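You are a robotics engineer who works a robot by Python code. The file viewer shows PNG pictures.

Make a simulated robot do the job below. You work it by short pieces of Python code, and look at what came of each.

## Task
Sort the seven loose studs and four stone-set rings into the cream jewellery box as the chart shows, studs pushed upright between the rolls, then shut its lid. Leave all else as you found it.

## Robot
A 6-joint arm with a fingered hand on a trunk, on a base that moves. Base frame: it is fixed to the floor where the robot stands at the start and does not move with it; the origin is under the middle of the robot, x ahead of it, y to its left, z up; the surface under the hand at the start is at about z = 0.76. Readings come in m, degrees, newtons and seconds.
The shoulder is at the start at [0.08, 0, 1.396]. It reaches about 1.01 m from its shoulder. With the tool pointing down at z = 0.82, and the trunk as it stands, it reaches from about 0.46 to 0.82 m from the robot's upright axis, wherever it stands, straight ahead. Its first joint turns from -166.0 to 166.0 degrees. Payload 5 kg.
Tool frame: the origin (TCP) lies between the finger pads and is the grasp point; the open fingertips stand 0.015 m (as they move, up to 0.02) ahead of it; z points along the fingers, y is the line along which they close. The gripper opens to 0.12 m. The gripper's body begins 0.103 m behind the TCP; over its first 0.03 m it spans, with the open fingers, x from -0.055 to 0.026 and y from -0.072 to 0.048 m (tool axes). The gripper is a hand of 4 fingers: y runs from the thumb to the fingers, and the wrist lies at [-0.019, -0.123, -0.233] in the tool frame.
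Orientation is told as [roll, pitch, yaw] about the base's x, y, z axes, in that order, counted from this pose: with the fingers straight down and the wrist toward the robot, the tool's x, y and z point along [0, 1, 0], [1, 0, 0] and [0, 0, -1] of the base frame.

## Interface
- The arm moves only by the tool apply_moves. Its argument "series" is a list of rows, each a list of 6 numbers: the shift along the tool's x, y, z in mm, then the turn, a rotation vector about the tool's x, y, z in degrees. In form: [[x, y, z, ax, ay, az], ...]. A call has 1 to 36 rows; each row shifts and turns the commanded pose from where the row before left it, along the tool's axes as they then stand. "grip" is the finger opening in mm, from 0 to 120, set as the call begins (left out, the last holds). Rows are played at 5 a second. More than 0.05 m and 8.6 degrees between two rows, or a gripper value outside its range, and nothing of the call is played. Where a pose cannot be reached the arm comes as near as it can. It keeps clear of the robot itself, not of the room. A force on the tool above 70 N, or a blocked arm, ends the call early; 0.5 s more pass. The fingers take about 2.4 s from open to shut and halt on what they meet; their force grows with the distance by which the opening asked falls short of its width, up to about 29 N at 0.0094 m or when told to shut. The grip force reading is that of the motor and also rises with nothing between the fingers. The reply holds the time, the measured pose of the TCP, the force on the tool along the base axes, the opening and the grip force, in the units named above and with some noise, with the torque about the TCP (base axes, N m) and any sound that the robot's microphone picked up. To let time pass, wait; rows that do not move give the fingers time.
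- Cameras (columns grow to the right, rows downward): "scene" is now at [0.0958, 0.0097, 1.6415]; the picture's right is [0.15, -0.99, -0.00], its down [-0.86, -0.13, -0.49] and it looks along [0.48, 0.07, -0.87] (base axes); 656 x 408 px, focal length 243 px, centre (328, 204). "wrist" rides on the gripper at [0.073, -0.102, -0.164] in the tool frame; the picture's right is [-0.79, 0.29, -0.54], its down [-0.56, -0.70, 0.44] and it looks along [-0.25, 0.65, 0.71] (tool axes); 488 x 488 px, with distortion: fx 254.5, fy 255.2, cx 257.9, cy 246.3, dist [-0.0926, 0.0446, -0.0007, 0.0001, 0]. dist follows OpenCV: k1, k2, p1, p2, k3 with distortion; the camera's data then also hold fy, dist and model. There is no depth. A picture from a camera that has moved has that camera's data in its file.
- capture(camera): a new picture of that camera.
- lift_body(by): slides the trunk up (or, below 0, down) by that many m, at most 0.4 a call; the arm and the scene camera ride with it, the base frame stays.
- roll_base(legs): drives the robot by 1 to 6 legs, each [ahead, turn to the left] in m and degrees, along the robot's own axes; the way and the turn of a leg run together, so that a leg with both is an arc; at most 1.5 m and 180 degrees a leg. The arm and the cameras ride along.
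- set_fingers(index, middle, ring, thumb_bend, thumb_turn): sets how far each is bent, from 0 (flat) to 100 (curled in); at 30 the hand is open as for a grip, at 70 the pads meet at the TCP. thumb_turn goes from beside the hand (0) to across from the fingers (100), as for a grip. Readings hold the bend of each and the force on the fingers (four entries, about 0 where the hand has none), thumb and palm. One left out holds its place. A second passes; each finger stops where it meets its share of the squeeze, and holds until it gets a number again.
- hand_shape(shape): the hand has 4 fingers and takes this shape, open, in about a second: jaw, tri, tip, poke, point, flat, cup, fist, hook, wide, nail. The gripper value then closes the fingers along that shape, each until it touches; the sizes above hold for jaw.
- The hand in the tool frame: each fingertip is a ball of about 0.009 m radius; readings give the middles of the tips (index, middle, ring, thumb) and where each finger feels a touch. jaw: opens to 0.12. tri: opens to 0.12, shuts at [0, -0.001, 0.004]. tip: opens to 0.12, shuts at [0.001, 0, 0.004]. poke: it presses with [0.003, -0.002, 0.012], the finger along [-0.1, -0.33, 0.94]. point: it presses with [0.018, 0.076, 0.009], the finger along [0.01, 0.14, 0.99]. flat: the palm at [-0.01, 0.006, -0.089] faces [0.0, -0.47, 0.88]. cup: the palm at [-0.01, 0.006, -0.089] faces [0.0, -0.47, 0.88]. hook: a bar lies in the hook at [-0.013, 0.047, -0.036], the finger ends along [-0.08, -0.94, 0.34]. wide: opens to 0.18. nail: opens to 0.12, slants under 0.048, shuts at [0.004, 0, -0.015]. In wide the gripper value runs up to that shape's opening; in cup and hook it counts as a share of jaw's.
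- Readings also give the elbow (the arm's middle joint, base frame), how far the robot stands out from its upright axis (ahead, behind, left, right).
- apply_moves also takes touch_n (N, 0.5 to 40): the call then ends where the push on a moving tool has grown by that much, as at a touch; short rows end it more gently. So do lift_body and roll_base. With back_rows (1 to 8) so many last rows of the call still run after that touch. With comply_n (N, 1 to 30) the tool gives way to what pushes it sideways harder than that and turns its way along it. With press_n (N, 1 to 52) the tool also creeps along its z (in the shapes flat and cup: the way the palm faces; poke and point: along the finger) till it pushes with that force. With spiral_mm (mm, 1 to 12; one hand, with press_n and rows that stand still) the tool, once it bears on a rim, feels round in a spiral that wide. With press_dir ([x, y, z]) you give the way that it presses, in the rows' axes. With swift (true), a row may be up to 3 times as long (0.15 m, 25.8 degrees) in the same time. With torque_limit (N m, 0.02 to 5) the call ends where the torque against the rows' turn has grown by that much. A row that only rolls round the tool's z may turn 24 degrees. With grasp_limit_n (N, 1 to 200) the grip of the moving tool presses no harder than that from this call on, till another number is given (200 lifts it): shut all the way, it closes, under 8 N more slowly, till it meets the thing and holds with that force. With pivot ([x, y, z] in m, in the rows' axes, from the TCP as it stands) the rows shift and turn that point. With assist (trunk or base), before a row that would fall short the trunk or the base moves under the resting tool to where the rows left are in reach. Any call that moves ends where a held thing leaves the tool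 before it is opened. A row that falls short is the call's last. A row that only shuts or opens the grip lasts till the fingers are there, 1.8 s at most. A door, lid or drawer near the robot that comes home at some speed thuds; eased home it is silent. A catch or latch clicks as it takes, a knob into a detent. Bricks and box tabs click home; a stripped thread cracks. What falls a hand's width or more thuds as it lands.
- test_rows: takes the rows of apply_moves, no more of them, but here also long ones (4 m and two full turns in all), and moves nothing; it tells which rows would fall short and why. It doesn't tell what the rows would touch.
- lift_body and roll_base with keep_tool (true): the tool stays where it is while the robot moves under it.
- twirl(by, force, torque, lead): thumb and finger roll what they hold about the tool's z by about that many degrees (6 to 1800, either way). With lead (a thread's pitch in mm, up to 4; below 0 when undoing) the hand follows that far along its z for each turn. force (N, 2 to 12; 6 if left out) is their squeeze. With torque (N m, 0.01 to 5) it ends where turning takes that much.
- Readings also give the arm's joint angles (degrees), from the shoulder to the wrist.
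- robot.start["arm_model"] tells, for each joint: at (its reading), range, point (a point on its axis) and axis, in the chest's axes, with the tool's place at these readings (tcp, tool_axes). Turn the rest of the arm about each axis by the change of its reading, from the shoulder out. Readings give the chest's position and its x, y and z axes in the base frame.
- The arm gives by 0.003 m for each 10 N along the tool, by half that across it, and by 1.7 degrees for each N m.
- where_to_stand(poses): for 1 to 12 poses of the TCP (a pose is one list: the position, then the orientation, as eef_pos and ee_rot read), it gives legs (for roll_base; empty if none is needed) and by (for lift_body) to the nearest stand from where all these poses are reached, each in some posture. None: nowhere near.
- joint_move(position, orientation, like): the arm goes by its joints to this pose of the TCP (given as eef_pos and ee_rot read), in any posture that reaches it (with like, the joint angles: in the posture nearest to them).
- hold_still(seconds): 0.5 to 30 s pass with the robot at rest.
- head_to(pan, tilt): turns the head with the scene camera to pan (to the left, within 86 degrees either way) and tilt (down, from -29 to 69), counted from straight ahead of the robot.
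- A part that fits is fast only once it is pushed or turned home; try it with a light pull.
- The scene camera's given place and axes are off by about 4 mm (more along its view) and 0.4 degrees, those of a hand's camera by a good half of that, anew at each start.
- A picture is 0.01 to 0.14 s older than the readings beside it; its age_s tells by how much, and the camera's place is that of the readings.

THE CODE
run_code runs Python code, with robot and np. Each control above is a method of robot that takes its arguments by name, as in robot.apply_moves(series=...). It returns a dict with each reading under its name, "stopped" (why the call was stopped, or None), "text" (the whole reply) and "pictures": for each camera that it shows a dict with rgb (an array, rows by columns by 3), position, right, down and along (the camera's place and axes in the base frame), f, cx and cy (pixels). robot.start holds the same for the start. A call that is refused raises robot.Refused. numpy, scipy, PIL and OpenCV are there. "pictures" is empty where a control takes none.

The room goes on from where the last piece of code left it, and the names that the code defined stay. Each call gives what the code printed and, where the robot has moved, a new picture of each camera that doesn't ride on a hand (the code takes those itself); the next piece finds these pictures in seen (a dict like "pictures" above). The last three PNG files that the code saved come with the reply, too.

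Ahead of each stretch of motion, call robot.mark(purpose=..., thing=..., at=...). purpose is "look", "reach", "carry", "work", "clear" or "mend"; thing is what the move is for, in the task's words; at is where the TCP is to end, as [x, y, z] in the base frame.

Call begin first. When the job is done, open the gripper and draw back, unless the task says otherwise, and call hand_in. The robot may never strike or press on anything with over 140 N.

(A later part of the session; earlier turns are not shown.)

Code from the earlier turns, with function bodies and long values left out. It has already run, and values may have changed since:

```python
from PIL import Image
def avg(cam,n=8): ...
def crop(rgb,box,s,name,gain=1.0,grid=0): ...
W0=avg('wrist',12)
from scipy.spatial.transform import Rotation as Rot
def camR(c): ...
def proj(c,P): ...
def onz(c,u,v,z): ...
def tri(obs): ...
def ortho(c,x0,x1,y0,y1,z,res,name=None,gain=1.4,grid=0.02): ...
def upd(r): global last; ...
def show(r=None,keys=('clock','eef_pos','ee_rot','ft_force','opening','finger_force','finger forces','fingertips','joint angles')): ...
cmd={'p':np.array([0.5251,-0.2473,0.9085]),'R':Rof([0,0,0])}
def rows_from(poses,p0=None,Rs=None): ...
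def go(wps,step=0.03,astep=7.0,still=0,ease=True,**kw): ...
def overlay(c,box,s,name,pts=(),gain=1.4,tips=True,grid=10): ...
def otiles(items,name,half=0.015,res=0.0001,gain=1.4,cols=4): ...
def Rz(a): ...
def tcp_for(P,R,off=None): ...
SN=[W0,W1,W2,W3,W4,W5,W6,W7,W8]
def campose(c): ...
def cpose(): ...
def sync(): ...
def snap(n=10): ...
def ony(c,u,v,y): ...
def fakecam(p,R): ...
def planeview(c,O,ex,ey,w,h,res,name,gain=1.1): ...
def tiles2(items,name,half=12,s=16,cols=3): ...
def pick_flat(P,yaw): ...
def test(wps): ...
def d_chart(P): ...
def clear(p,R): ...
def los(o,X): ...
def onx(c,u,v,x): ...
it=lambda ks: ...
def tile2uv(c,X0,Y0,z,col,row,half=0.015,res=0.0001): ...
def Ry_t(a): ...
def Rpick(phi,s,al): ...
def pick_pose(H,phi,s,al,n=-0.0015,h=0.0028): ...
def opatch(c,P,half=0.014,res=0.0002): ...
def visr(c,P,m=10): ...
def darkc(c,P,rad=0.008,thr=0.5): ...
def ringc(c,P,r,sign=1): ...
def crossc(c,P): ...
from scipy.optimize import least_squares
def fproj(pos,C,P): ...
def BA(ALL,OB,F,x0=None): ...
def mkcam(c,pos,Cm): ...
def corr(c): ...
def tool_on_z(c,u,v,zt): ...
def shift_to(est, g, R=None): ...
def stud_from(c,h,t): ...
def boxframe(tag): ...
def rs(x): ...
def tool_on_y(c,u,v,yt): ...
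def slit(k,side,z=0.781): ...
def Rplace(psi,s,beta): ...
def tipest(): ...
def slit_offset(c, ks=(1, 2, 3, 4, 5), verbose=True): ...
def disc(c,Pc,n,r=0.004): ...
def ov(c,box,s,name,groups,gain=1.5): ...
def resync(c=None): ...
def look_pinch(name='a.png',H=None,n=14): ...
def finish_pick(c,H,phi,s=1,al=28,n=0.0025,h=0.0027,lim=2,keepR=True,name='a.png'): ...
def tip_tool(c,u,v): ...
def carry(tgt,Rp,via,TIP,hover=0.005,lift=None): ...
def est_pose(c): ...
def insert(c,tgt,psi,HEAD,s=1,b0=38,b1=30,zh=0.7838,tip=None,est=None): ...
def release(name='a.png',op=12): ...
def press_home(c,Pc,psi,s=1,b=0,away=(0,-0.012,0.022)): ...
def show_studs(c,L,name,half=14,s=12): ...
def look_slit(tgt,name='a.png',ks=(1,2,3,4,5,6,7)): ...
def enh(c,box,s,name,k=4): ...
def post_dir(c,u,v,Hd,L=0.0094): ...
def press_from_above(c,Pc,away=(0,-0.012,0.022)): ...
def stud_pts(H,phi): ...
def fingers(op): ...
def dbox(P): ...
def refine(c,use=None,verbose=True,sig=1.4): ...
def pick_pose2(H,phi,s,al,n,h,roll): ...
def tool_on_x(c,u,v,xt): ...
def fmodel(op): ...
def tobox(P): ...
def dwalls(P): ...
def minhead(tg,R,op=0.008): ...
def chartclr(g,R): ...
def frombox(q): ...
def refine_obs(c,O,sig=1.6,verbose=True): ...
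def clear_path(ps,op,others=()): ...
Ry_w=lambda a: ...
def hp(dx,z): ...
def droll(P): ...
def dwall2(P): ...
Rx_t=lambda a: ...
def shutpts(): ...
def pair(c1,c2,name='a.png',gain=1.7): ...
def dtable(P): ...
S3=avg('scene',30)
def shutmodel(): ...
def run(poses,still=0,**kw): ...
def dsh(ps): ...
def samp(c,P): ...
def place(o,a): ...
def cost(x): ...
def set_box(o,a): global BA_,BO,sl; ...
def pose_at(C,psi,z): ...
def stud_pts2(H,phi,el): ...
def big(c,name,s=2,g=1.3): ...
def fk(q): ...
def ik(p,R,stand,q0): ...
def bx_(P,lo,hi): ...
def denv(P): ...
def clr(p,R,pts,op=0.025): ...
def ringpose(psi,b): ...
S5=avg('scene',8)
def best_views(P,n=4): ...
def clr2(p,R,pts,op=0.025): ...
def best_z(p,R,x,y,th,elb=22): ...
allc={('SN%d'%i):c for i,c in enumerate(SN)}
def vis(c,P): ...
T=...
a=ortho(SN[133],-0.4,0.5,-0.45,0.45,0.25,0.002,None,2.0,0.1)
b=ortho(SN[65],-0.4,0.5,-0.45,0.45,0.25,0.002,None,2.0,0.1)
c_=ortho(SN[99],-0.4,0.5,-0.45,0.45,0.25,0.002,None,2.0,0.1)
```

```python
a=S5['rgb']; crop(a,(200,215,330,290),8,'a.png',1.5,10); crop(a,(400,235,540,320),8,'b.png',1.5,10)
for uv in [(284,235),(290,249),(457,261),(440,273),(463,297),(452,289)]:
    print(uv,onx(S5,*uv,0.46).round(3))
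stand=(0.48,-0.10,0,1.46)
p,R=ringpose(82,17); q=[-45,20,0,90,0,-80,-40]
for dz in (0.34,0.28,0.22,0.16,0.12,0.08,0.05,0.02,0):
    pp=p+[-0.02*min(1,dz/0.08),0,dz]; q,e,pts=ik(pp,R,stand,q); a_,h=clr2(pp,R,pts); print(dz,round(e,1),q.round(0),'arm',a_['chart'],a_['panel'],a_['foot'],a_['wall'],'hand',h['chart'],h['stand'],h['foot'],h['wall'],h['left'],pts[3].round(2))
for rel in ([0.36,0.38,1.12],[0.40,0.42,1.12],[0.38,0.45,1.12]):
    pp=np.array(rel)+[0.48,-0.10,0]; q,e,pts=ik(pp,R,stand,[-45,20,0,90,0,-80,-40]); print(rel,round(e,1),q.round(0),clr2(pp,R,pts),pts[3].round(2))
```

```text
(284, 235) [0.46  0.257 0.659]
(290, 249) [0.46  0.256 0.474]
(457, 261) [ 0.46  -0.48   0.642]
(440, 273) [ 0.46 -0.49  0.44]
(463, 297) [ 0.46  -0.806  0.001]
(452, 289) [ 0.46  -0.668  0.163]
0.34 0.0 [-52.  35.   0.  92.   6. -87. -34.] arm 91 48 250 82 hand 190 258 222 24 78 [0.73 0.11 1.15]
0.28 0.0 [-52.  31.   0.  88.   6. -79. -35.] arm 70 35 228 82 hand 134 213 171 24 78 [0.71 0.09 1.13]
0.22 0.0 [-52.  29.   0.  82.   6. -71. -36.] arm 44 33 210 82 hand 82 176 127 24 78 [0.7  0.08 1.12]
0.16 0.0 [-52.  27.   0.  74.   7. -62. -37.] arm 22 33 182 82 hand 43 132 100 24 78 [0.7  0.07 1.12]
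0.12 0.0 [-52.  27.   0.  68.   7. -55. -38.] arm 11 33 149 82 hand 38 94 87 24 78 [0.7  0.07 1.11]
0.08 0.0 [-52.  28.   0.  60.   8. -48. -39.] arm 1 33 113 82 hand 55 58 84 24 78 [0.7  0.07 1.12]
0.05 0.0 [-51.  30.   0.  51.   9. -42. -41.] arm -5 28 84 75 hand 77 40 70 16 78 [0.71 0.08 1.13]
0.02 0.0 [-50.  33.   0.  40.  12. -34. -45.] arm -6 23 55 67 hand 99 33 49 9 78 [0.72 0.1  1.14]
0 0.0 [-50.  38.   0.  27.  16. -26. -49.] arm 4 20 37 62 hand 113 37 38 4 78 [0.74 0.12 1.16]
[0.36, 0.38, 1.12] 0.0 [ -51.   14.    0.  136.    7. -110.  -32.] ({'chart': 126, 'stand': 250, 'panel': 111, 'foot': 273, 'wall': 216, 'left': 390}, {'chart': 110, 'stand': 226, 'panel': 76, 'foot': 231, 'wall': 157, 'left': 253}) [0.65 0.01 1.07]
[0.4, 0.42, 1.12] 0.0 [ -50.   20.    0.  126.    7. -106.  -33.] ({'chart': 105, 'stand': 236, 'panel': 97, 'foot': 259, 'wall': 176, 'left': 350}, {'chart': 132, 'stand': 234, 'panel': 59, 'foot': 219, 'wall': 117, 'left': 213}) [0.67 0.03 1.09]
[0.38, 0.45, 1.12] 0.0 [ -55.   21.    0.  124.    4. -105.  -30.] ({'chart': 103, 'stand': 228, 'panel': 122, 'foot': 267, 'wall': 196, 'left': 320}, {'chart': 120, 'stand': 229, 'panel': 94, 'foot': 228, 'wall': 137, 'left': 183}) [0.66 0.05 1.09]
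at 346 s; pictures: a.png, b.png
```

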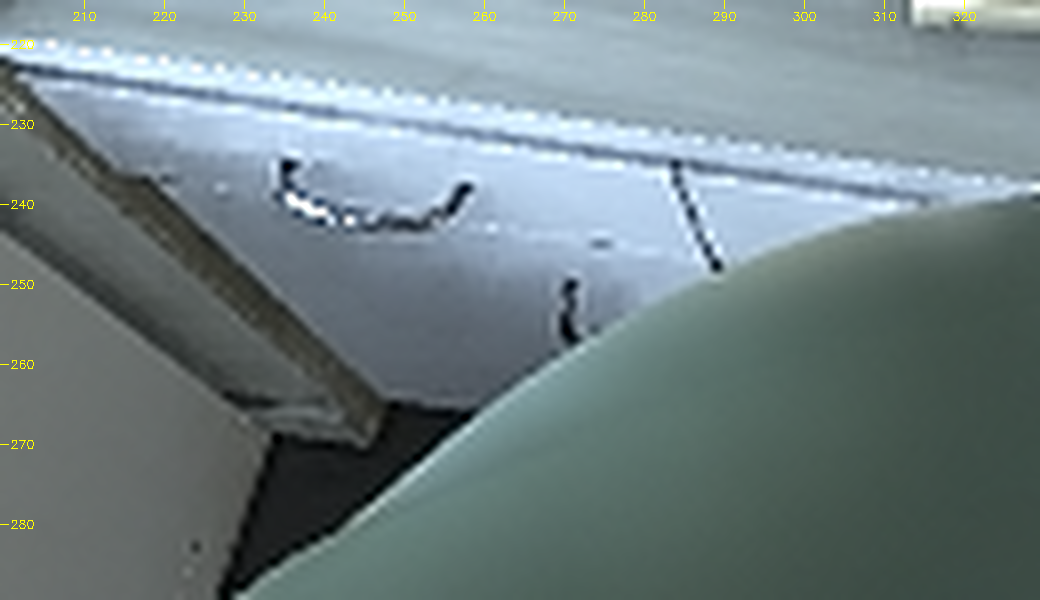

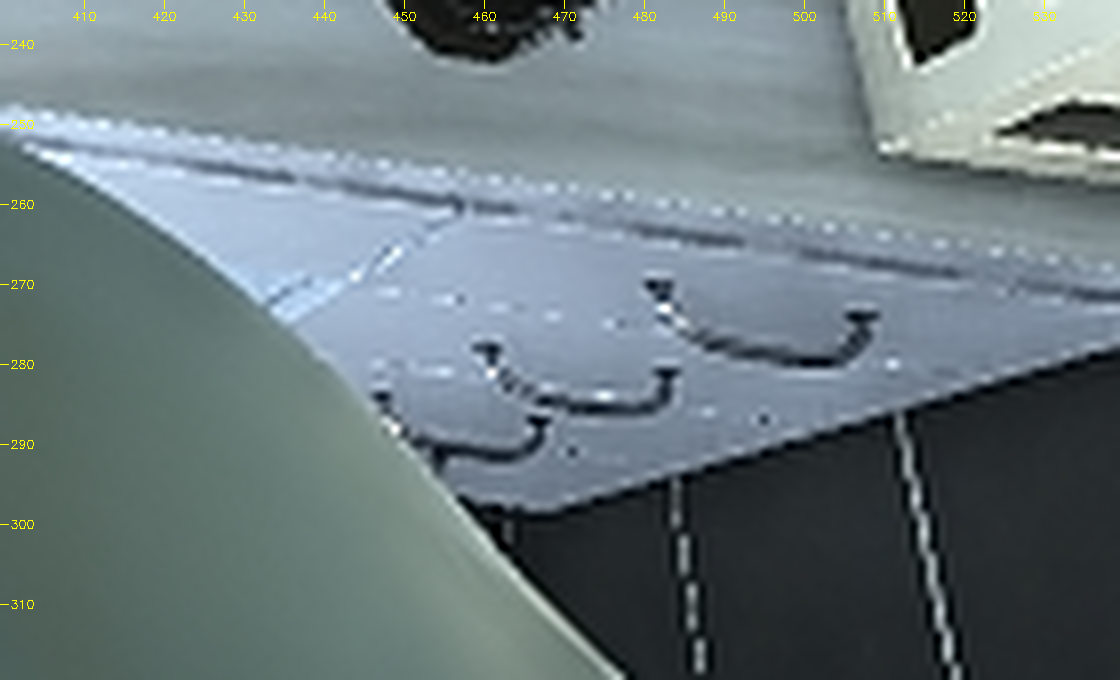

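```python
for k,c in allc.items():
    if c['position'][0]<0.43:
        print(k,np.round(c['position'],2),[vis(c,P) for P in ([0.46,-0.1,0.4],[0.46,0.2,0.3],[0.46,-0.45,0.3],[0.5,-0.1,0.0])])
for k in ('S0','S1','S2','S3','S4'):
    c=globals()[k]; print(k,np.round(c['position'],2),np.round(c['along'],2))
big(W0,'a.png',2,1.4); big(S3,'b.png',2,1.4)
```

```text
SN0 [ 0.42 -0.18  1.07] [np.True_, False, np.True_, np.True_]
SN8 [ 0.4  -0.2   0.94] [np.True_, np.False_, np.True_, np.True_]
SN9 [ 0.4  -0.2   0.92] [np.True_, np.False_, np.True_, np.True_]
SN13 [0.41 0.16 1.07] [False, np.True_, False, np.False_]
SN14 [0.39 0.47 0.96] [False, np.False_, False, np.False_]
SN102 [0.4  0.42 0.81] [np.True_, False, np.True_, np.False_]
SN110 [0.38 0.4  0.82] [np.True_, np.False_, np.True_, np.False_]
SN111 [0.38 0.4  0.82] [np.True_, np.False_, np.True_, np.False_]
SN112 [0.41 0.29 0.94] [np.False_, np.True_, np.False_, np.True_]
SN113 [0.42 0.23 0.94] [False, np.True_, False, np.True_]
SN114 [0.42 0.26 0.94] [np.True_, np.True_, False, np.True_]
SN115 [0.42 0.26 0.94] [np.True_, np.True_, False, np.True_]
SN116 [0.42 0.26 0.94] [np.True_, np.True_, False, np.True_]
SN117 [0.4  0.27 0.93] [np.False_, np.True_, False, np.False_]
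SN118 [0.4  0.27 0.92] [np.False_, np.True_, False, np.False_]
SN119 [0.4  0.27 0.93] [np.False_, np.True_, False, np.False_]
SN120 [0.4  0.27 0.93] [np.False_, np.True_, False, np.False_]
SN121 [0.31 0.23 0.71] [False, False, False, False]
SN131 [ 0.4  -0.15  0.95] [np.True_, np.True_, np.False_, np.True_]
SN136 [ 0.39 -0.04  0.89] [False, np.True_, False, False]
SN137 [ 0.4  -0.04  0.88] [False, np.True_, False, False]
SN138 [ 0.4  -0.04  0.88] [False, np.True_, False, False]
SN139 [ 0.4  -0.04  0.88] [False, np.True_, False, False]
SN143 [0.39 0.23 0.89] [False, np.True_, False, np.True_]
SN150 [0.41 0.12 0.92] [np.False_, np.False_, False, np.True_]
SN151 [0.41 0.12 0.91] [np.False_, np.False_, False, np.True_]
SN152 [0.41 0.12 0.91] [np.False_, np.False_, False, np.True_]
W [ 0.42 -0.18  1.07] [np.True_, False, np.True_, np.True_]
S0 [0.1  0.01 1.64] [ 0.48  0.07 -0.87]
S1 [0.1  0.01 1.64] [ 0.48  0.07 -0.87]
S2 [0.1  0.01 1.64] [ 0.48  0.07 -0.87]
S3 [0.1  0.01 1.64] [ 0.48  0.07 -0.87]
S4 [0.1  0.01 1.64] [ 0.48  0.07 -0.87]
at 346 s; pictures: a.png, b.png
```

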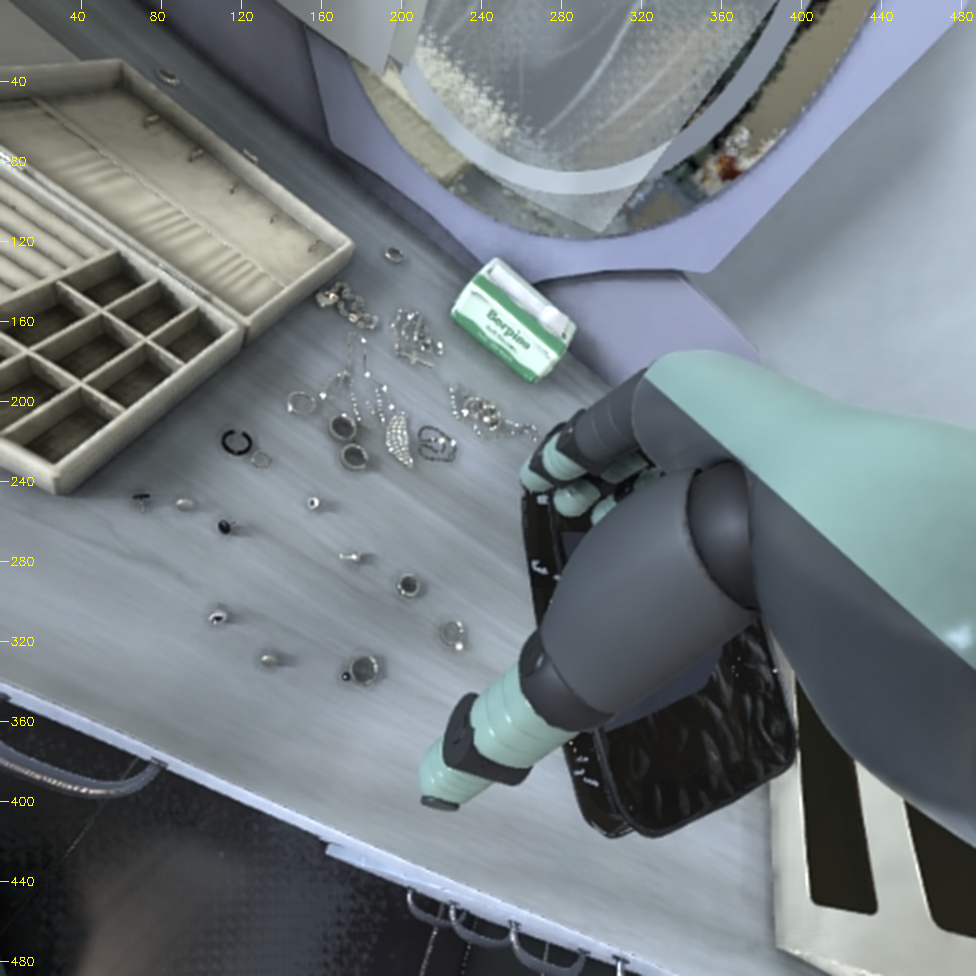

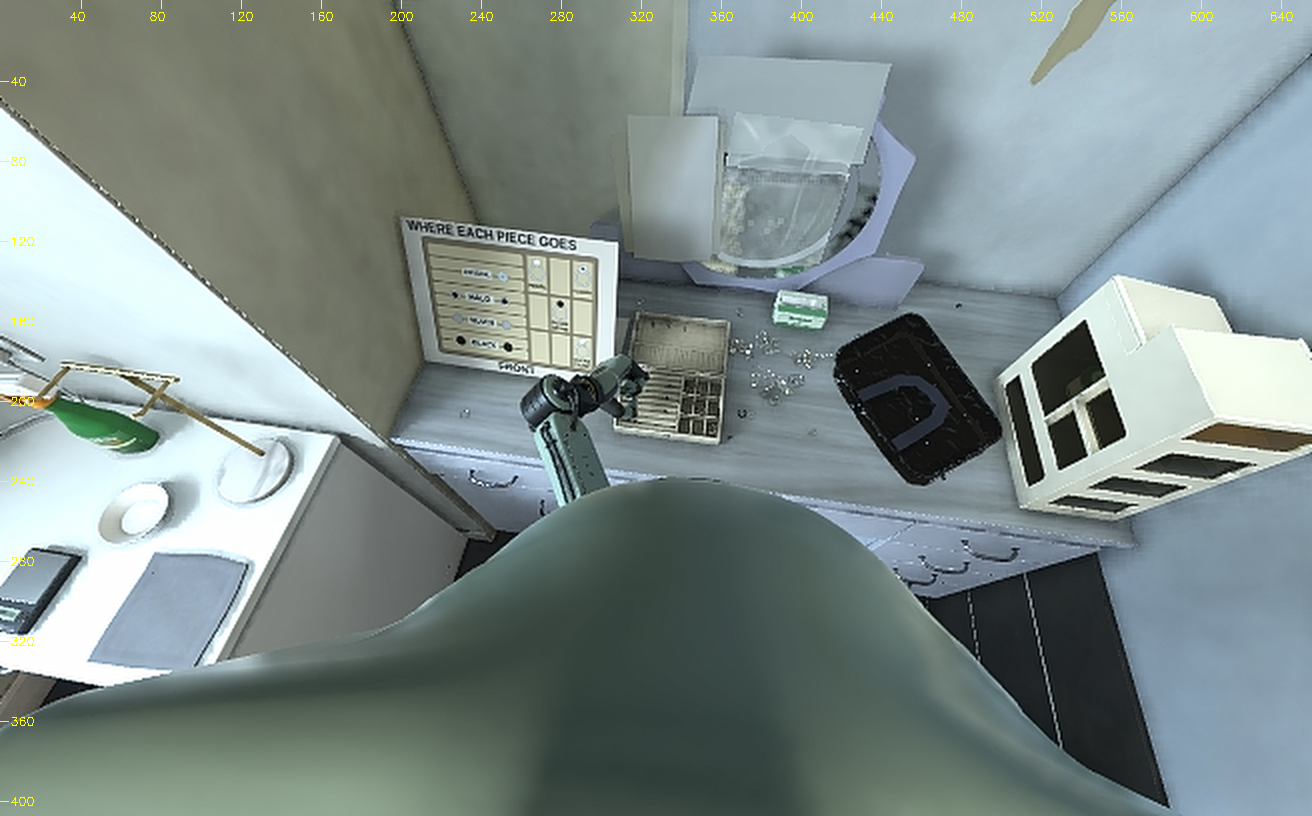

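```python
ims=[]
for c in (W0,SN[9],SN[131],SN[138],SN[114],SN[111]):
    crop(c['rgb'],(0,0,488,488),1,'t.png',1.6,40); ims.append(np.array(Image.open('t.png')))
Image.fromarray(np.vstack([np.hstack(ims[:3]),np.hstack(ims[3:])])).save('a.png')
```

```text
at 346 s; pictures: t.png, a.png
```

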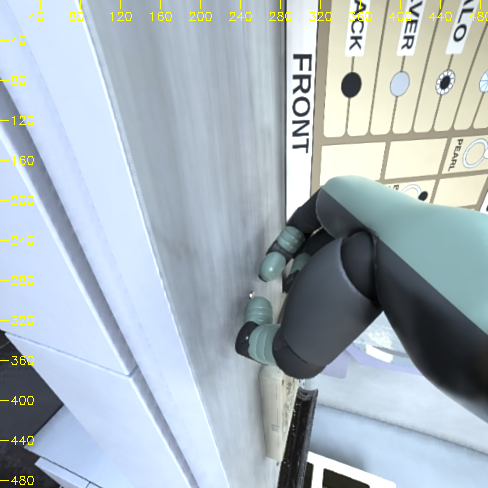

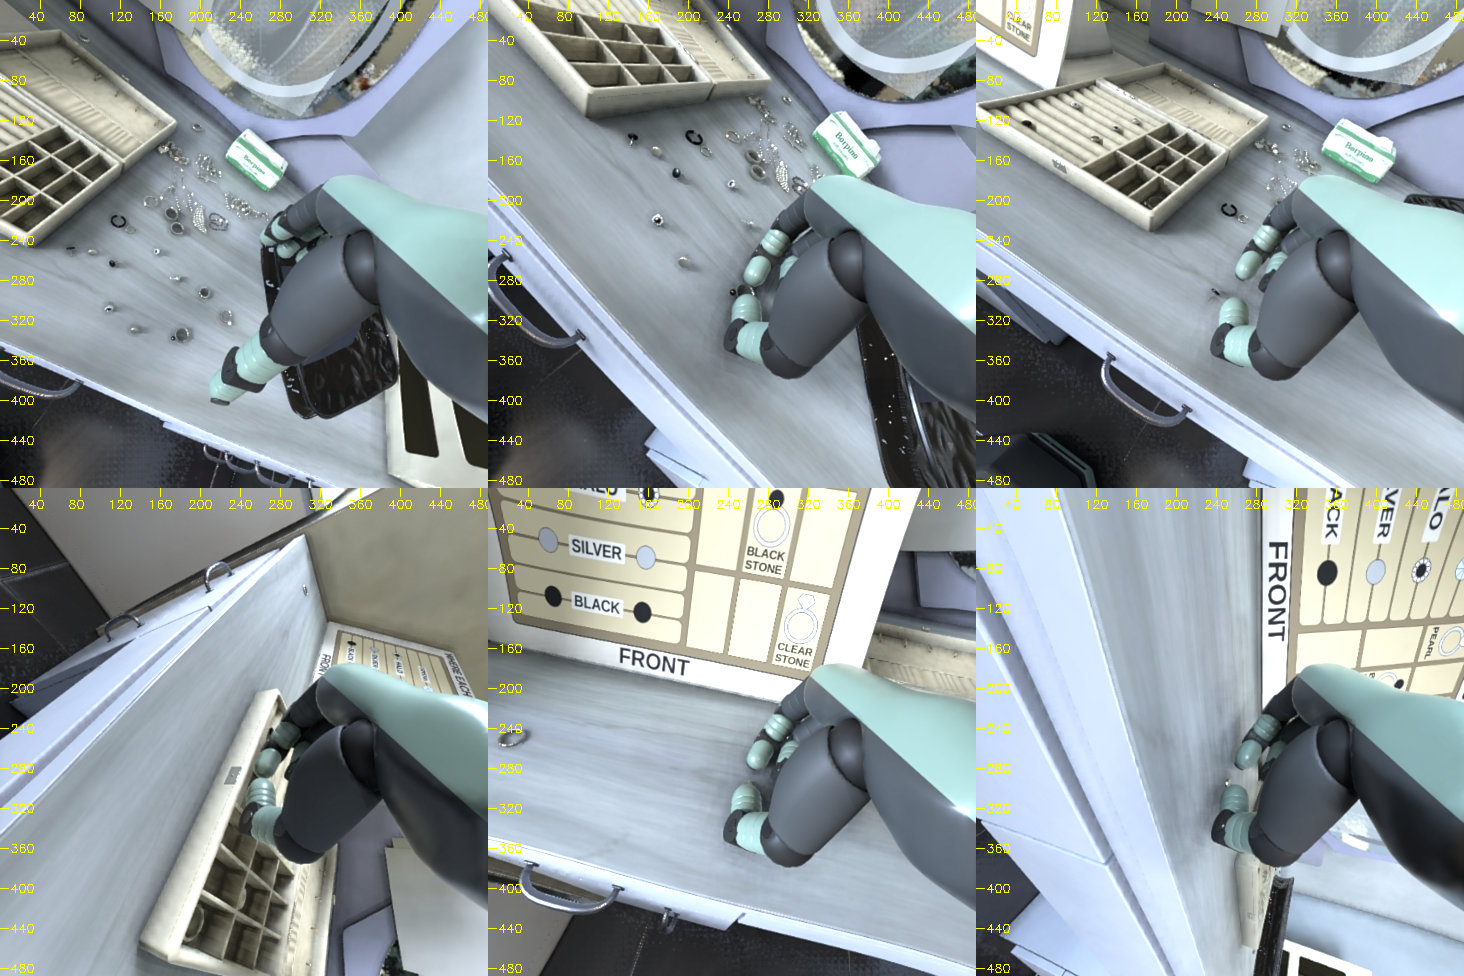

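```python
P,e=tri([(SN[9],94,335),(SN[131],212,409),(W0,80,382)]); print(P.round(3),e)
P2,e=tri([(SN[9],18,255),(SN[131],134,358)]); print(P2.round(3),e)
for uv in [(155,411),(145,403),(170,418),(135,392)]: print(onz(SN[131],*uv,P[2]).round(3))
# pedestal foot corners
print('R ped',onz(SN[9],648-488,445,0.0).round(3),onz(W0,163,425,0.0).round(3),'L ped',onz(SN[131],1048-976,343,0.0).round(3),onz(SN[138],22,712-488,0).round(3))
print('base front',[onz(SN[131],u-976,v,z).round(3) for z in (0.08,0.15) for u,v in [(1030,433),(1085,458),(1098,485)]])
print('table edge',[onz(SN[131],u-976,v,0.76).round(3) for u,v in [(1100,310),(1250,410)]])
```

```text
[ 0.44  -0.171  0.639] [array([-0.3,  0.3]), array([ 0.3, -0. ]), array([-0.1, -0.2])]
[ 0.438 -0.071  0.64 ] [array([-0.7,  0.3]), array([ 0.4, -0.5])]
[ 0.41  -0.122  0.639]
[ 0.411 -0.109  0.639]
[ 0.412 -0.138  0.639]
[ 0.413 -0.094  0.639]
R ped [ 0.461 -0.469  0.   ] [ 0.448 -0.48   0.   ] L ped [0.448 0.275 0.   ] [0.488 0.252 0.   ]
base front [array([0.278, 0.099, 0.08 ]), array([ 0.299, -0.049,  0.08 ]), array([ 0.278, -0.113,  0.08 ]), array([0.288, 0.079, 0.15 ]), array([ 0.307, -0.057,  0.15 ]), array([ 0.287, -0.115,  0.15 ])]
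table edge [array([ 0.444, -0.072,  0.76 ]), array([ 0.444, -0.198,  0.76 ])]
at 346 s; pictures: none, as the robot has not moved
```

```python
def ikz(p,R,x,y,th,q4,q0=(-50,40,0,20,15,-25,-50),z0=1.45):
    B=Rz(th)
    def mk(v): return np.array([v[0],v[1],0,q4,v[2],v[3],v[4]])
    def res(v):
        a,Ra,_=fk(mk(v)); return np.r_[(B@a+[x,y,v[5]]-p)*1000,Rot.from_matrix(B@Ra@R.T).as_rotvec(degrees=True)*3]
    s=least_squares(res,[q0[0],q0[1],q0[4],q0[5],q0[6],z0]); q=mk(s.x); return q,s.x[5],np.linalg.norm(s.fun),fk(q)[2]@B.T+[x,y,s.x[5]]
def axd(pts):
    t=np.linspace(0,1,40)[:,None]; A=pts[5]+(pts[4]-pts[5])*t*1.45; d=denv(A); i=d['chart'].argmin()
    return round(d['chart'].min()*1000),round(np.linalg.norm(A[i]-pts[5]),2),round(d['panel'].min()*1000)
for x,y in ((0.45,-0.085),(0.45,-0.10),(0.43,-0.10)):
  for psi,b in ((75,17),(82,16),(88,15),(94,14)):
    p,R=ringpose(psi,b); o=[]
    for q4 in (12,18,24,30):
        q,z,e,pts=ikz(p,R,x,y,0,q4); o.append((round(z,4),axd(pts)))
    print(x,y,psi,b,q.round(0),clr2(p,R,pts)[1]['wall'],o)
```

```text
0.45 -0.085 75 17 [-48.  38.   0.  30.   7. -28. -38.] 1 [(np.float64(1.4632), (66, np.float64(0.16), 84)), (np.float64(1.4616), (57, np.float64(0.17), 84)), (np.float64(1.4567), (48, np.float64(0.18), 84)), (np.float64(1.4485), (37, np.float64(0.19), 84))]
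0.45 -0.085 82 16 [-47.  38.   0.  30.  19. -31. -54.] 3 [(np.float64(1.4576), (74, np.float64(0.17), 69)), (np.float64(1.4559), (65, np.float64(0.18), 68)), (np.float64(1.451), (54, np.float64(0.2), 69)), (np.float64(1.4427), (42, np.float64(0.21), 68))]
0.45 -0.085 88 15 [-45.  39.   0.  30.  27. -35. -65.] 5 [(np.float64(1.449), (81, np.float64(0.19), 56)), (np.float64(1.4473), (71, np.float64(0.2), 56)), (np.float64(1.4422), (59, np.float64(0.21), 56)), (np.float64(1.4338), (45, np.float64(0.22), 56))]
0.45 -0.085 94 14 [-44.  40.   0.  30.  32. -40. -74.] 7 [(np.float64(1.437), (87, np.float64(0.21), 44)), (np.float64(1.4353), (75, np.float64(0.22), 44)), (np.float64(1.4301), (62, np.float64(0.23), 44)), (np.float64(1.4214), (48, np.float64(0.24), 44))]
0.45 -0.1 75 17 [-49.  39.   0.  30.   6. -29. -35.] 1 [(np.float64(1.4492), (63, np.float64(0.16), 82)), (np.float64(1.4475), (55, np.float64(0.17), 82)), (np.float64(1.4425), (45, np.float64(0.18), 82)), (np.float64(1.4341), (34, np.float64(0.19), 82))]
0.45 -0.1 82 16 [-48.  40.   0.  30.  17. -32. -52.] 3 [(np.float64(1.4436), (72, np.float64(0.18), 67)), (np.float64(1.4419), (62, np.float64(0.19), 67)), (np.float64(1.4368), (51, np.float64(0.2), 67)), (np.float64(1.4283), (39, np.float64(0.21), 67))]
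0.45 -0.1 88 15 [-46.  41.   0.  30.  25. -36. -63.] 5 [(np.float64(1.4349), (78, np.float64(0.2), 54)), (np.float64(1.4332), (68, np.float64(0.21), 54)), (np.float64(1.428), (55, np.float64(0.21), 54)), (np.float64(1.4193), (42, np.float64(0.22), 54))]
0.45 -0.1 94 14 [-45.  42.   0.  30.  30. -41. -71.] 7 [(np.float64(1.4227), (83, np.float64(0.21), 42)), (np.float64(1.4209), (72, np.float64(0.22), 42)), (np.float64(1.4155), (58, np.float64(0.23), 42)), (np.float64(1.4065), (44, np.float64(0.24), 42))]
0.43 -0.1 75 17 [-48.  41.   0.  30.   7. -31. -38.] 1 [(np.float64(1.4319), (57, np.float64(0.16), 85)), (np.float64(1.4301), (49, np.float64(0.17), 85)), (np.float64(1.4249), (38, np.float64(0.18), 85)), (np.float64(1.4161), (27, np.float64(0.19), 85))]
0.43 -0.1 82 16 [-46.  42.   0.  30.  18. -34. -53.] 3 [(np.float64(1.4253), (65, np.float64(0.18), 69)), (np.float64(1.4235), (55, np.float64(0.19), 69)), (np.float64(1.4182), (44, np.float64(0.21), 69)), (np.float64(1.4093), (31, np.float64(0.21), 69))]
0.43 -0.1 88 15 [-45.  43.   0.  30.  25. -38. -63.] 5 [(np.float64(1.4154), (71, np.float64(0.2), 57)), (np.float64(1.4136), (60, np.float64(0.21), 56)), (np.float64(1.4081), (47, np.float64(0.22), 56)), (np.float64(1.399), (33, np.float64(0.23), 56))]
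0.43 -0.1 94 14 [-43.  44.   0.  30.  30. -43. -72.] 7 [(np.float64(1.4018), (75, np.float64(0.21), 45)), (np.float64(1.3999), (63, np.float64(0.23), 45)), (np.float64(1.3942), (49, np.float64(0.23), 45)), (np.float64(1.3848), (34, np.float64(0.24), 45))]
at 346 s; pictures: none, as the robot has not moved
```

```python
T={'a':[0.8,0,1.6],'b':[1.03,0.3,1.6],'c':[0.7,0.3,1.6],'d':[0.6,-0.1,1.9],'e':[1.03,0.45,1.45]}
o=[]
for k,c in allc.items():
    s=[n for n,P in T.items() if vis(c,P)]
    if len(s)>=2: o.append((len(s),k,s))
print(sorted(o)[::-1][:12])
print(onx(S5,280,0,1.036),onx(S5,400,0,1.036))
```

```text
[(2, 'SN121', ['b', 'e'])]
[1.036  0.3102 1.274 ] [ 1.036  -0.0745  1.2955]
at 346 s; pictures: none, as the robot has not moved
```

```python
pG,RG=ringpose(84,16)
robot.mark(purpose='reach',thing='flower ring',at=[float(v) for v in pG])
r=upd(robot.lift_body(by=0.16)); show(); sync(); print(r['text'])
print(test([([0.38,0.42,1.10],RG)]))
```

```text
stopped: None {'clock': 348.1, 'eef_pos': [0.5772, 0.077, 0.9589], 'ee_rot': [0.0, 0.3, 31.7], 'ft_force': [0.1, -0.3, -0.2], 'opening': 0.0, 'finger_force': 1.8, 'finger forces': [0.1, 0.0, 0.0, 0.0, 0.0, 0.0], 'fingertips': [[0.0065, 0.006, -0.0156], [-0.0119, -0.0044, -0.0589], [-0.0327, -0.0062, -0.0688], [0.0034, -0.0096, -0.0176]], 'joint angles': [0.6, 3.6, 0.0, 99.9, 19.6, -72.4, -33.2]}
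clock: 348.1
eef_pos: [0.5772, 0.077, 0.9589]
ee_rot: [0.0, 0.3, 31.7]
ft_force: [0.1, -0.3, -0.2]
wrist_torque: [0.03, 0.03, 0.0]
opening: 0.0
finger_force: 1.8
shape: nail
bend: [76.0, 95.0, 97.0, 52.0, 100.0]
finger forces: [0.1, 0.0, 0.0, 0.0, 0.0, 0.0]
fingertips: [[0.0065, 0.006, -0.0156], [-0.0119, -0.0044, -0.0589], [-0.0327, -0.0062, -0.0688], [0.0034, -0.0096, -0.0176]]
joint angles: [0.6, 3.6, 0.0, 99.9, 19.6, -72.4, -33.2]
elbow: [0.1428, -0.0027, 1.149]
trunk travel left (down, up): [-0.835, 0.005]
robot x, y, heading: [0.0001, -0.0012, 0.1]
stands out: [0.642, 0.296, 0.338, 0.338]
chest position: [-0.0001, 0.0002, 1.5543]
chest axes: [[1.0, 0.0, -0.0001], [0.0, 1.0, 0.0], [0.0001, 0.0, 1.0]]
head pan, tilt: [8.5, 60.7]
every row is in reach
fingertips at the last pose, as now bent (base frame): [[0.373, 0.428, 1.114], [0.377, 0.418, 1.163], [0.394, 0.413, 1.177], [0.374, 0.412, 1.117]]
at 348 s; pictures: scene
```

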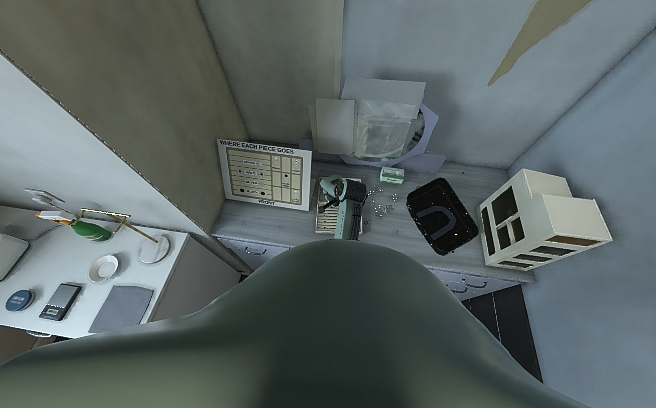

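```python
S6=avg('scene',8); H0=snap(8)
r=go([([0.38,0.42,1.10],RG)],step=0.04,astep=7,grip=30); show()
S7=avg('scene',8); H1=snap(8)
robot.mark(purpose='look',thing='space above the dresser',at=[0.38,0.42,1.10])
r=upd(robot.head_to(pan=20,tilt=22)); S8=avg('scene',4)
big(S7,'a.png',2,1.3); big(S8,'b.png',2,1.3); big(H1,'c.png',2,1.3)
```

```text
stopped: None {'clock': 351.1, 'eef_pos': [0.3814, 0.4205, 1.1013], 'ee_rot': [-16.1, 0.0, 83.5], 'ft_force': [-0.1, -0.3, 0.9], 'opening': 0.0291, 'finger_force': 0.0, 'finger forces': [0.0, 0.1, 0.0, 0.2, 0.0, 0.0], 'fingertips': [[0.0033, 0.0237, -0.0133], [-0.0119, -0.0039, -0.055], [-0.0327, -0.0079, -0.0658], [0.0031, -0.0244, -0.0173]], 'joint angles': [-51.5, 7.9, 0.0, 119.3, 7.5, -88.0, -35.0]}
at 353 s; pictures: scene, a.png, b.png, c.png
```

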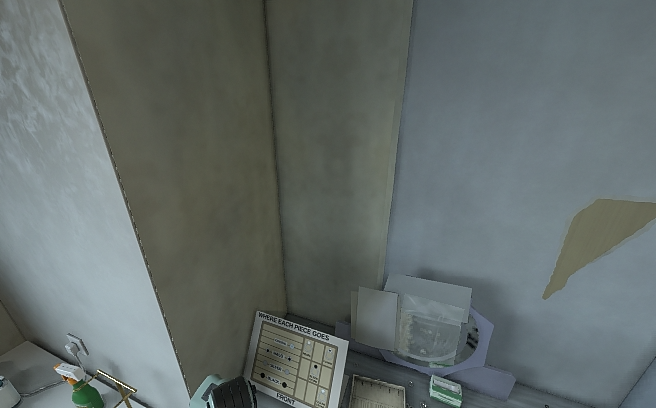

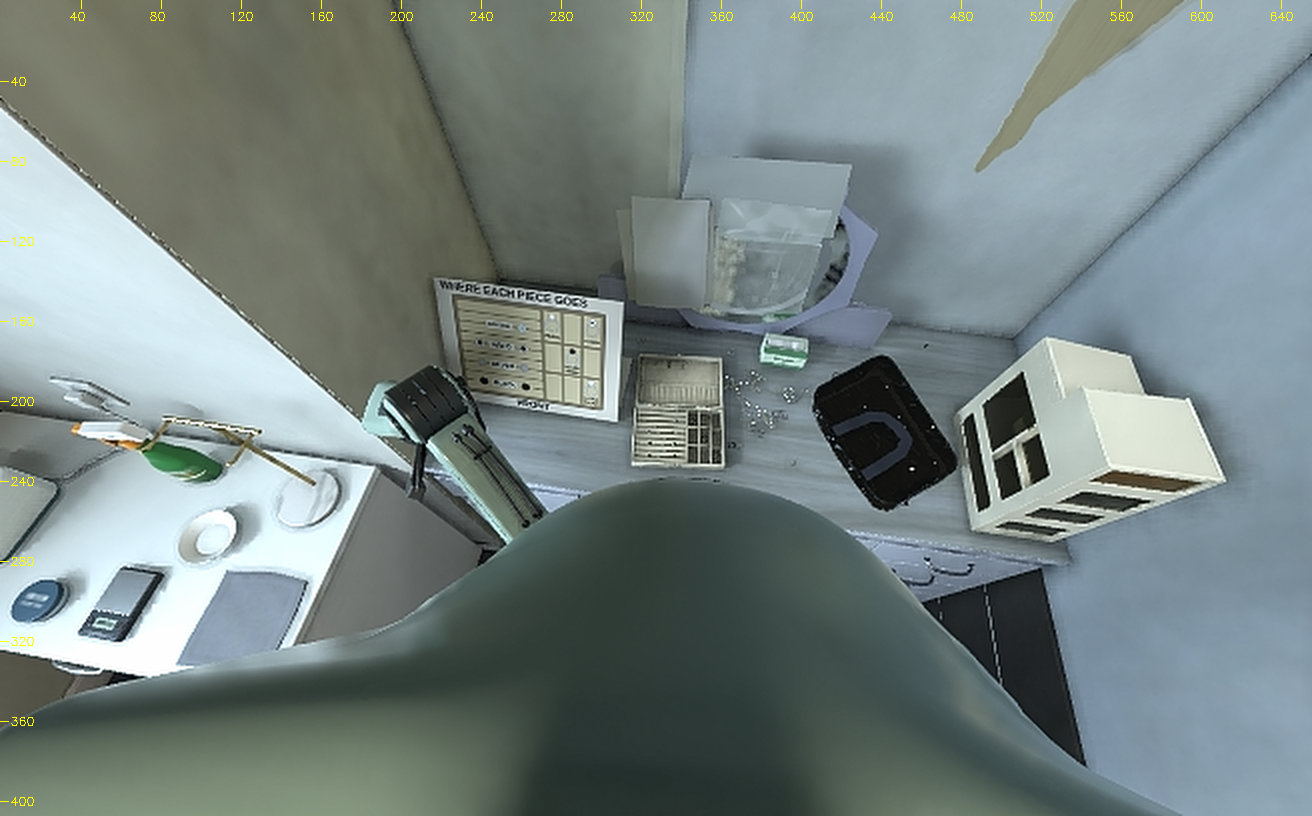

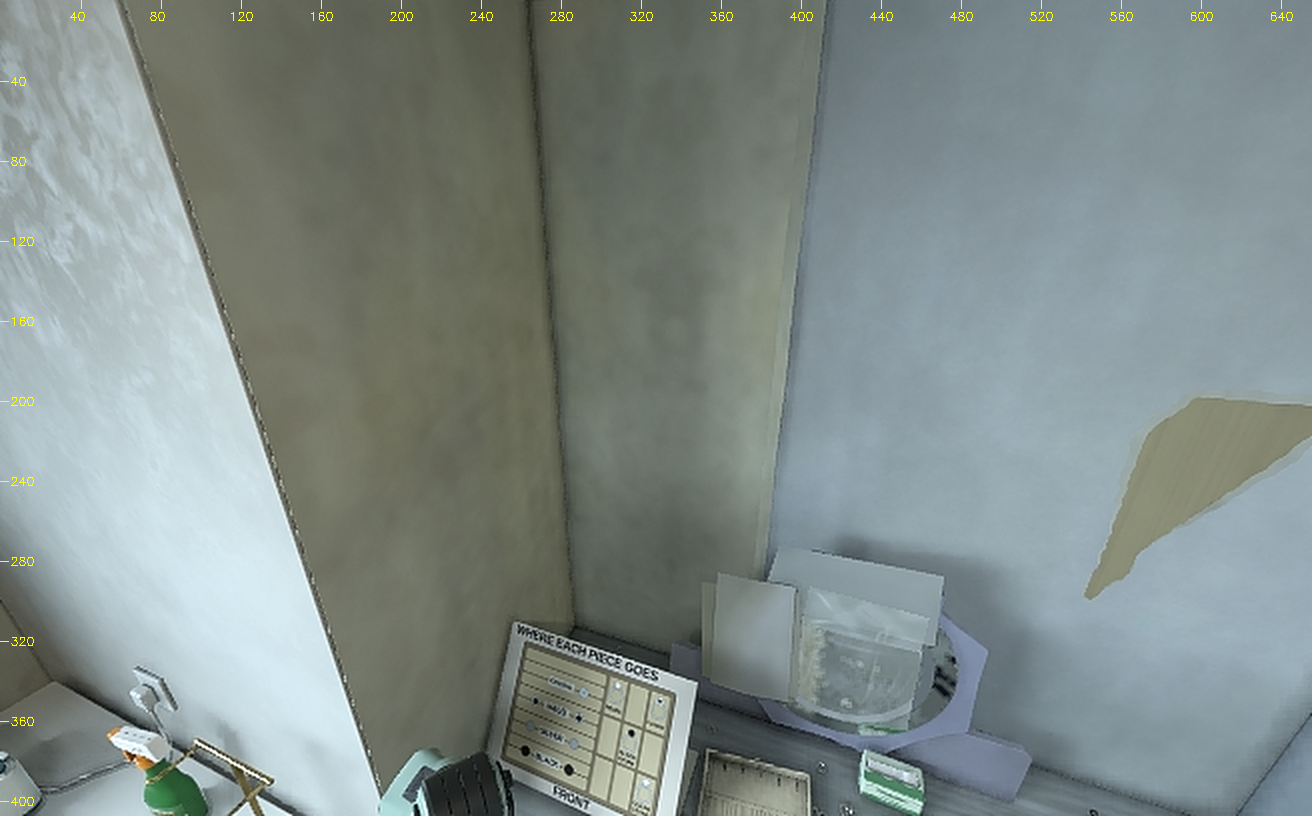

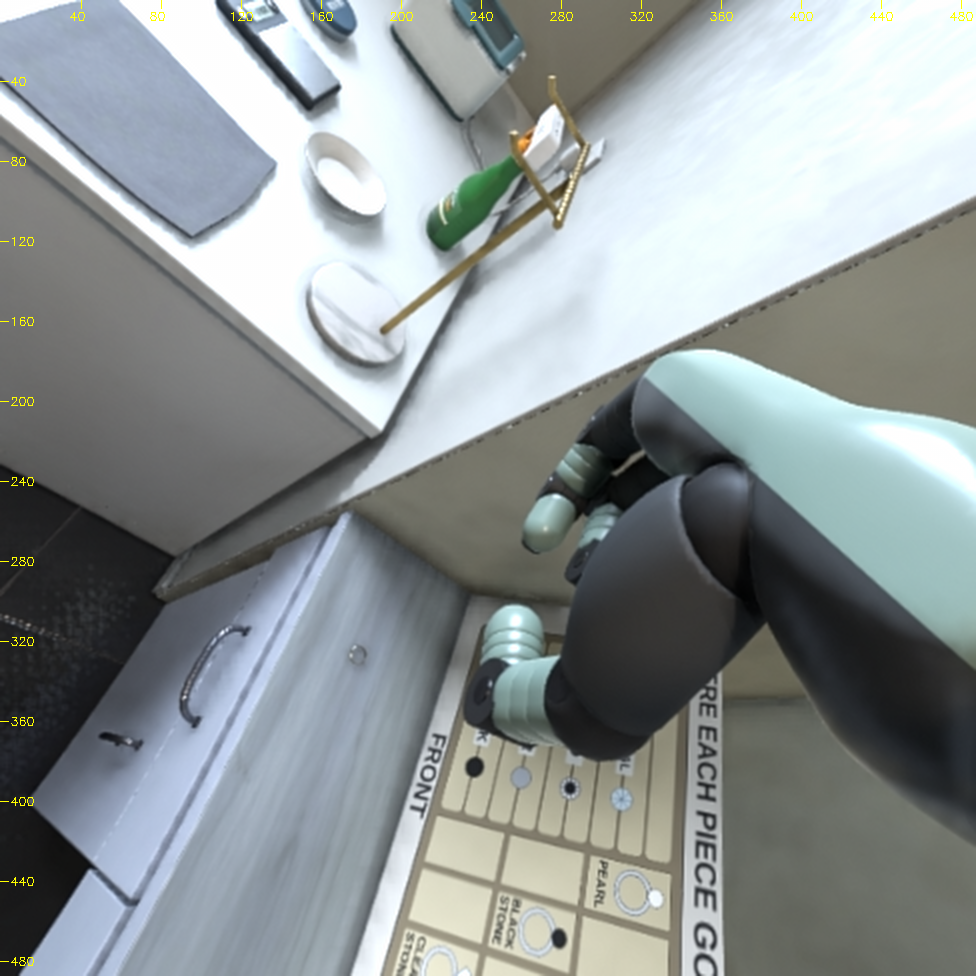

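```python
print('pedestal',onz(H1,17,400,0).round(3),onx(H1,17,400,0.44).round(3),onx(H1,46,436,0.44).round(3))
robot.mark(purpose='reach',thing='flower ring',at=[float(v) for v in pG])
r=upd(robot.roll_base(legs=[[0.149,-40],[0.149,40]])); print(r['text']); sync()
H2=snap(6); big(H2,'c.png',2,1.3)
```

```text
pedestal [ 0.454  0.247 -0.   ] [0.44  0.253 0.089] [0.44  0.244 0.568]
clock: 357.5
eef_pos: [0.6536, 0.3231, 1.1019]
ee_rot: [-16.1, -0.1, 84.3]
ft_force: [0.0, 0.1, 0.3]
wrist_torque: [-0.02, 0.01, -0.01]
opening: 0.0291
finger_force: 0.0
shape: nail
bend: [71.0, 93.0, 95.0, 48.0, 100.0]
finger forces: [0.0, 0.0, 0.1, 0.0, 0.1, 0.0]
fingertips: [[0.0033, 0.0237, -0.0133], [-0.0119, -0.0039, -0.055], [-0.0327, -0.0079, -0.0658], [0.0031, -0.0244, -0.0173]]
joint angles: [-51.2, 7.9, 0.0, 119.3, 8.2, -88.0, -35.5]
elbow: [0.4135, -0.0222, 1.1556]
trunk travel left (down, up): [-0.834, 0.006]
robot x, y, heading: [0.2757, -0.0975, 0.4]
stands out: [0.426, 0.296, 0.497, 0.338]
chest position: [0.2745, -0.099, 1.5551]
chest axes: [[1.0, 0.0061, 0.0005], [-0.0061, 1.0, 0.0], [-0.0005, 0.0, 1.0]]
head pan, tilt: [20.1, 21.9]
at 357 s; pictures: scene, c.png
```

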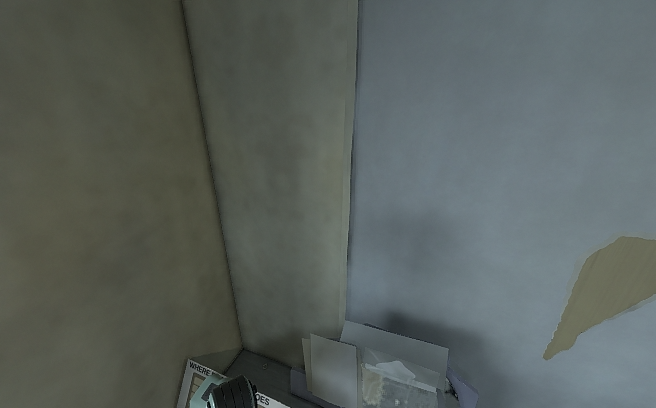

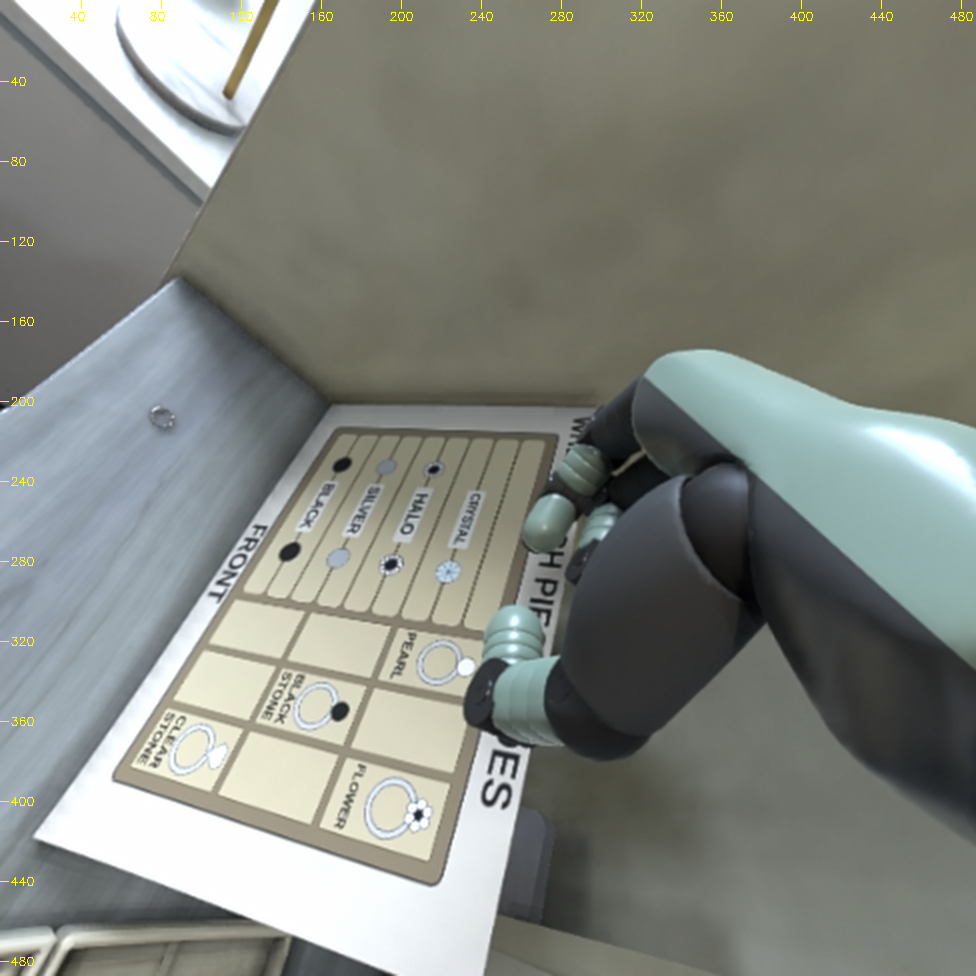

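```python
print('plain ring',onz(H2,81,208.5,0.762).round(4),onz(H1,178.5,327,0.762).round(4),onz(SN[14],233,303,0.762).round(4),'chart corner',onz(H2,17,418,0.76).round(4),onz(S5,306,193,0.76).round(4))
r=upd(robot.roll_base(legs=[[0.172,-0.8]])); print(r['text']); sync()
robot.mark(purpose='look',thing='flower ring',at=[float(v) for v in cmd['p']])
r=upd(robot.head_to(pan=40,tilt=55))
S9=avg('scene',8); H3=snap(8); big(S9,'a.png',2,1.5); big(H3,'c.png',2,1.3)
```

```text
plain ring [0.5088 0.4752 0.762 ] [0.5063 0.4746 0.762 ] [0.5146 0.474  0.762 ] chart corner [0.6195 0.1856 0.76  ] [0.6238 0.184  0.76  ]
clock: 359.6
eef_pos: [0.8305, 0.3178, 1.1013]
ee_rot: [-16.0, -0.1, 83.5]
ft_force: [0.9, 0.6, 0.2]
wrist_torque: [-0.03, -0.01, -0.01]
opening: 0.0291
finger_force: 0.1
shape: nail
bend: [71.0, 93.0, 95.0, 48.0, 100.0]
finger forces: [0.1, 0.1, 0.0, 0.0, 0.0, 0.1]
fingertips: [[0.0033, 0.0237, -0.0133], [-0.0119, -0.0039, -0.055], [-0.0327, -0.0079, -0.0658], [0.0031, -0.0244, -0.0173]]
joint angles: [-51.2, 7.9, 0.0, 119.3, 8.2, -88.0, -35.5]
elbow: [0.5875, -0.0256, 1.1566]
trunk travel left (down, up): [-0.834, 0.006]
robot x, y, heading: [0.4503, -0.0993, -0.4]
stands out: [0.425, 0.296, 0.497, 0.338]
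chest position: [0.4458, -0.0987, 1.5548]
chest axes: [[1.0, -0.0083, 0.001], [0.0083, 1.0, -0.0002], [-0.001, 0.0002, 1.0]]
head pan, tilt: [20.1, 21.9]
at 361 s; pictures: scene, a.png, c.png
```

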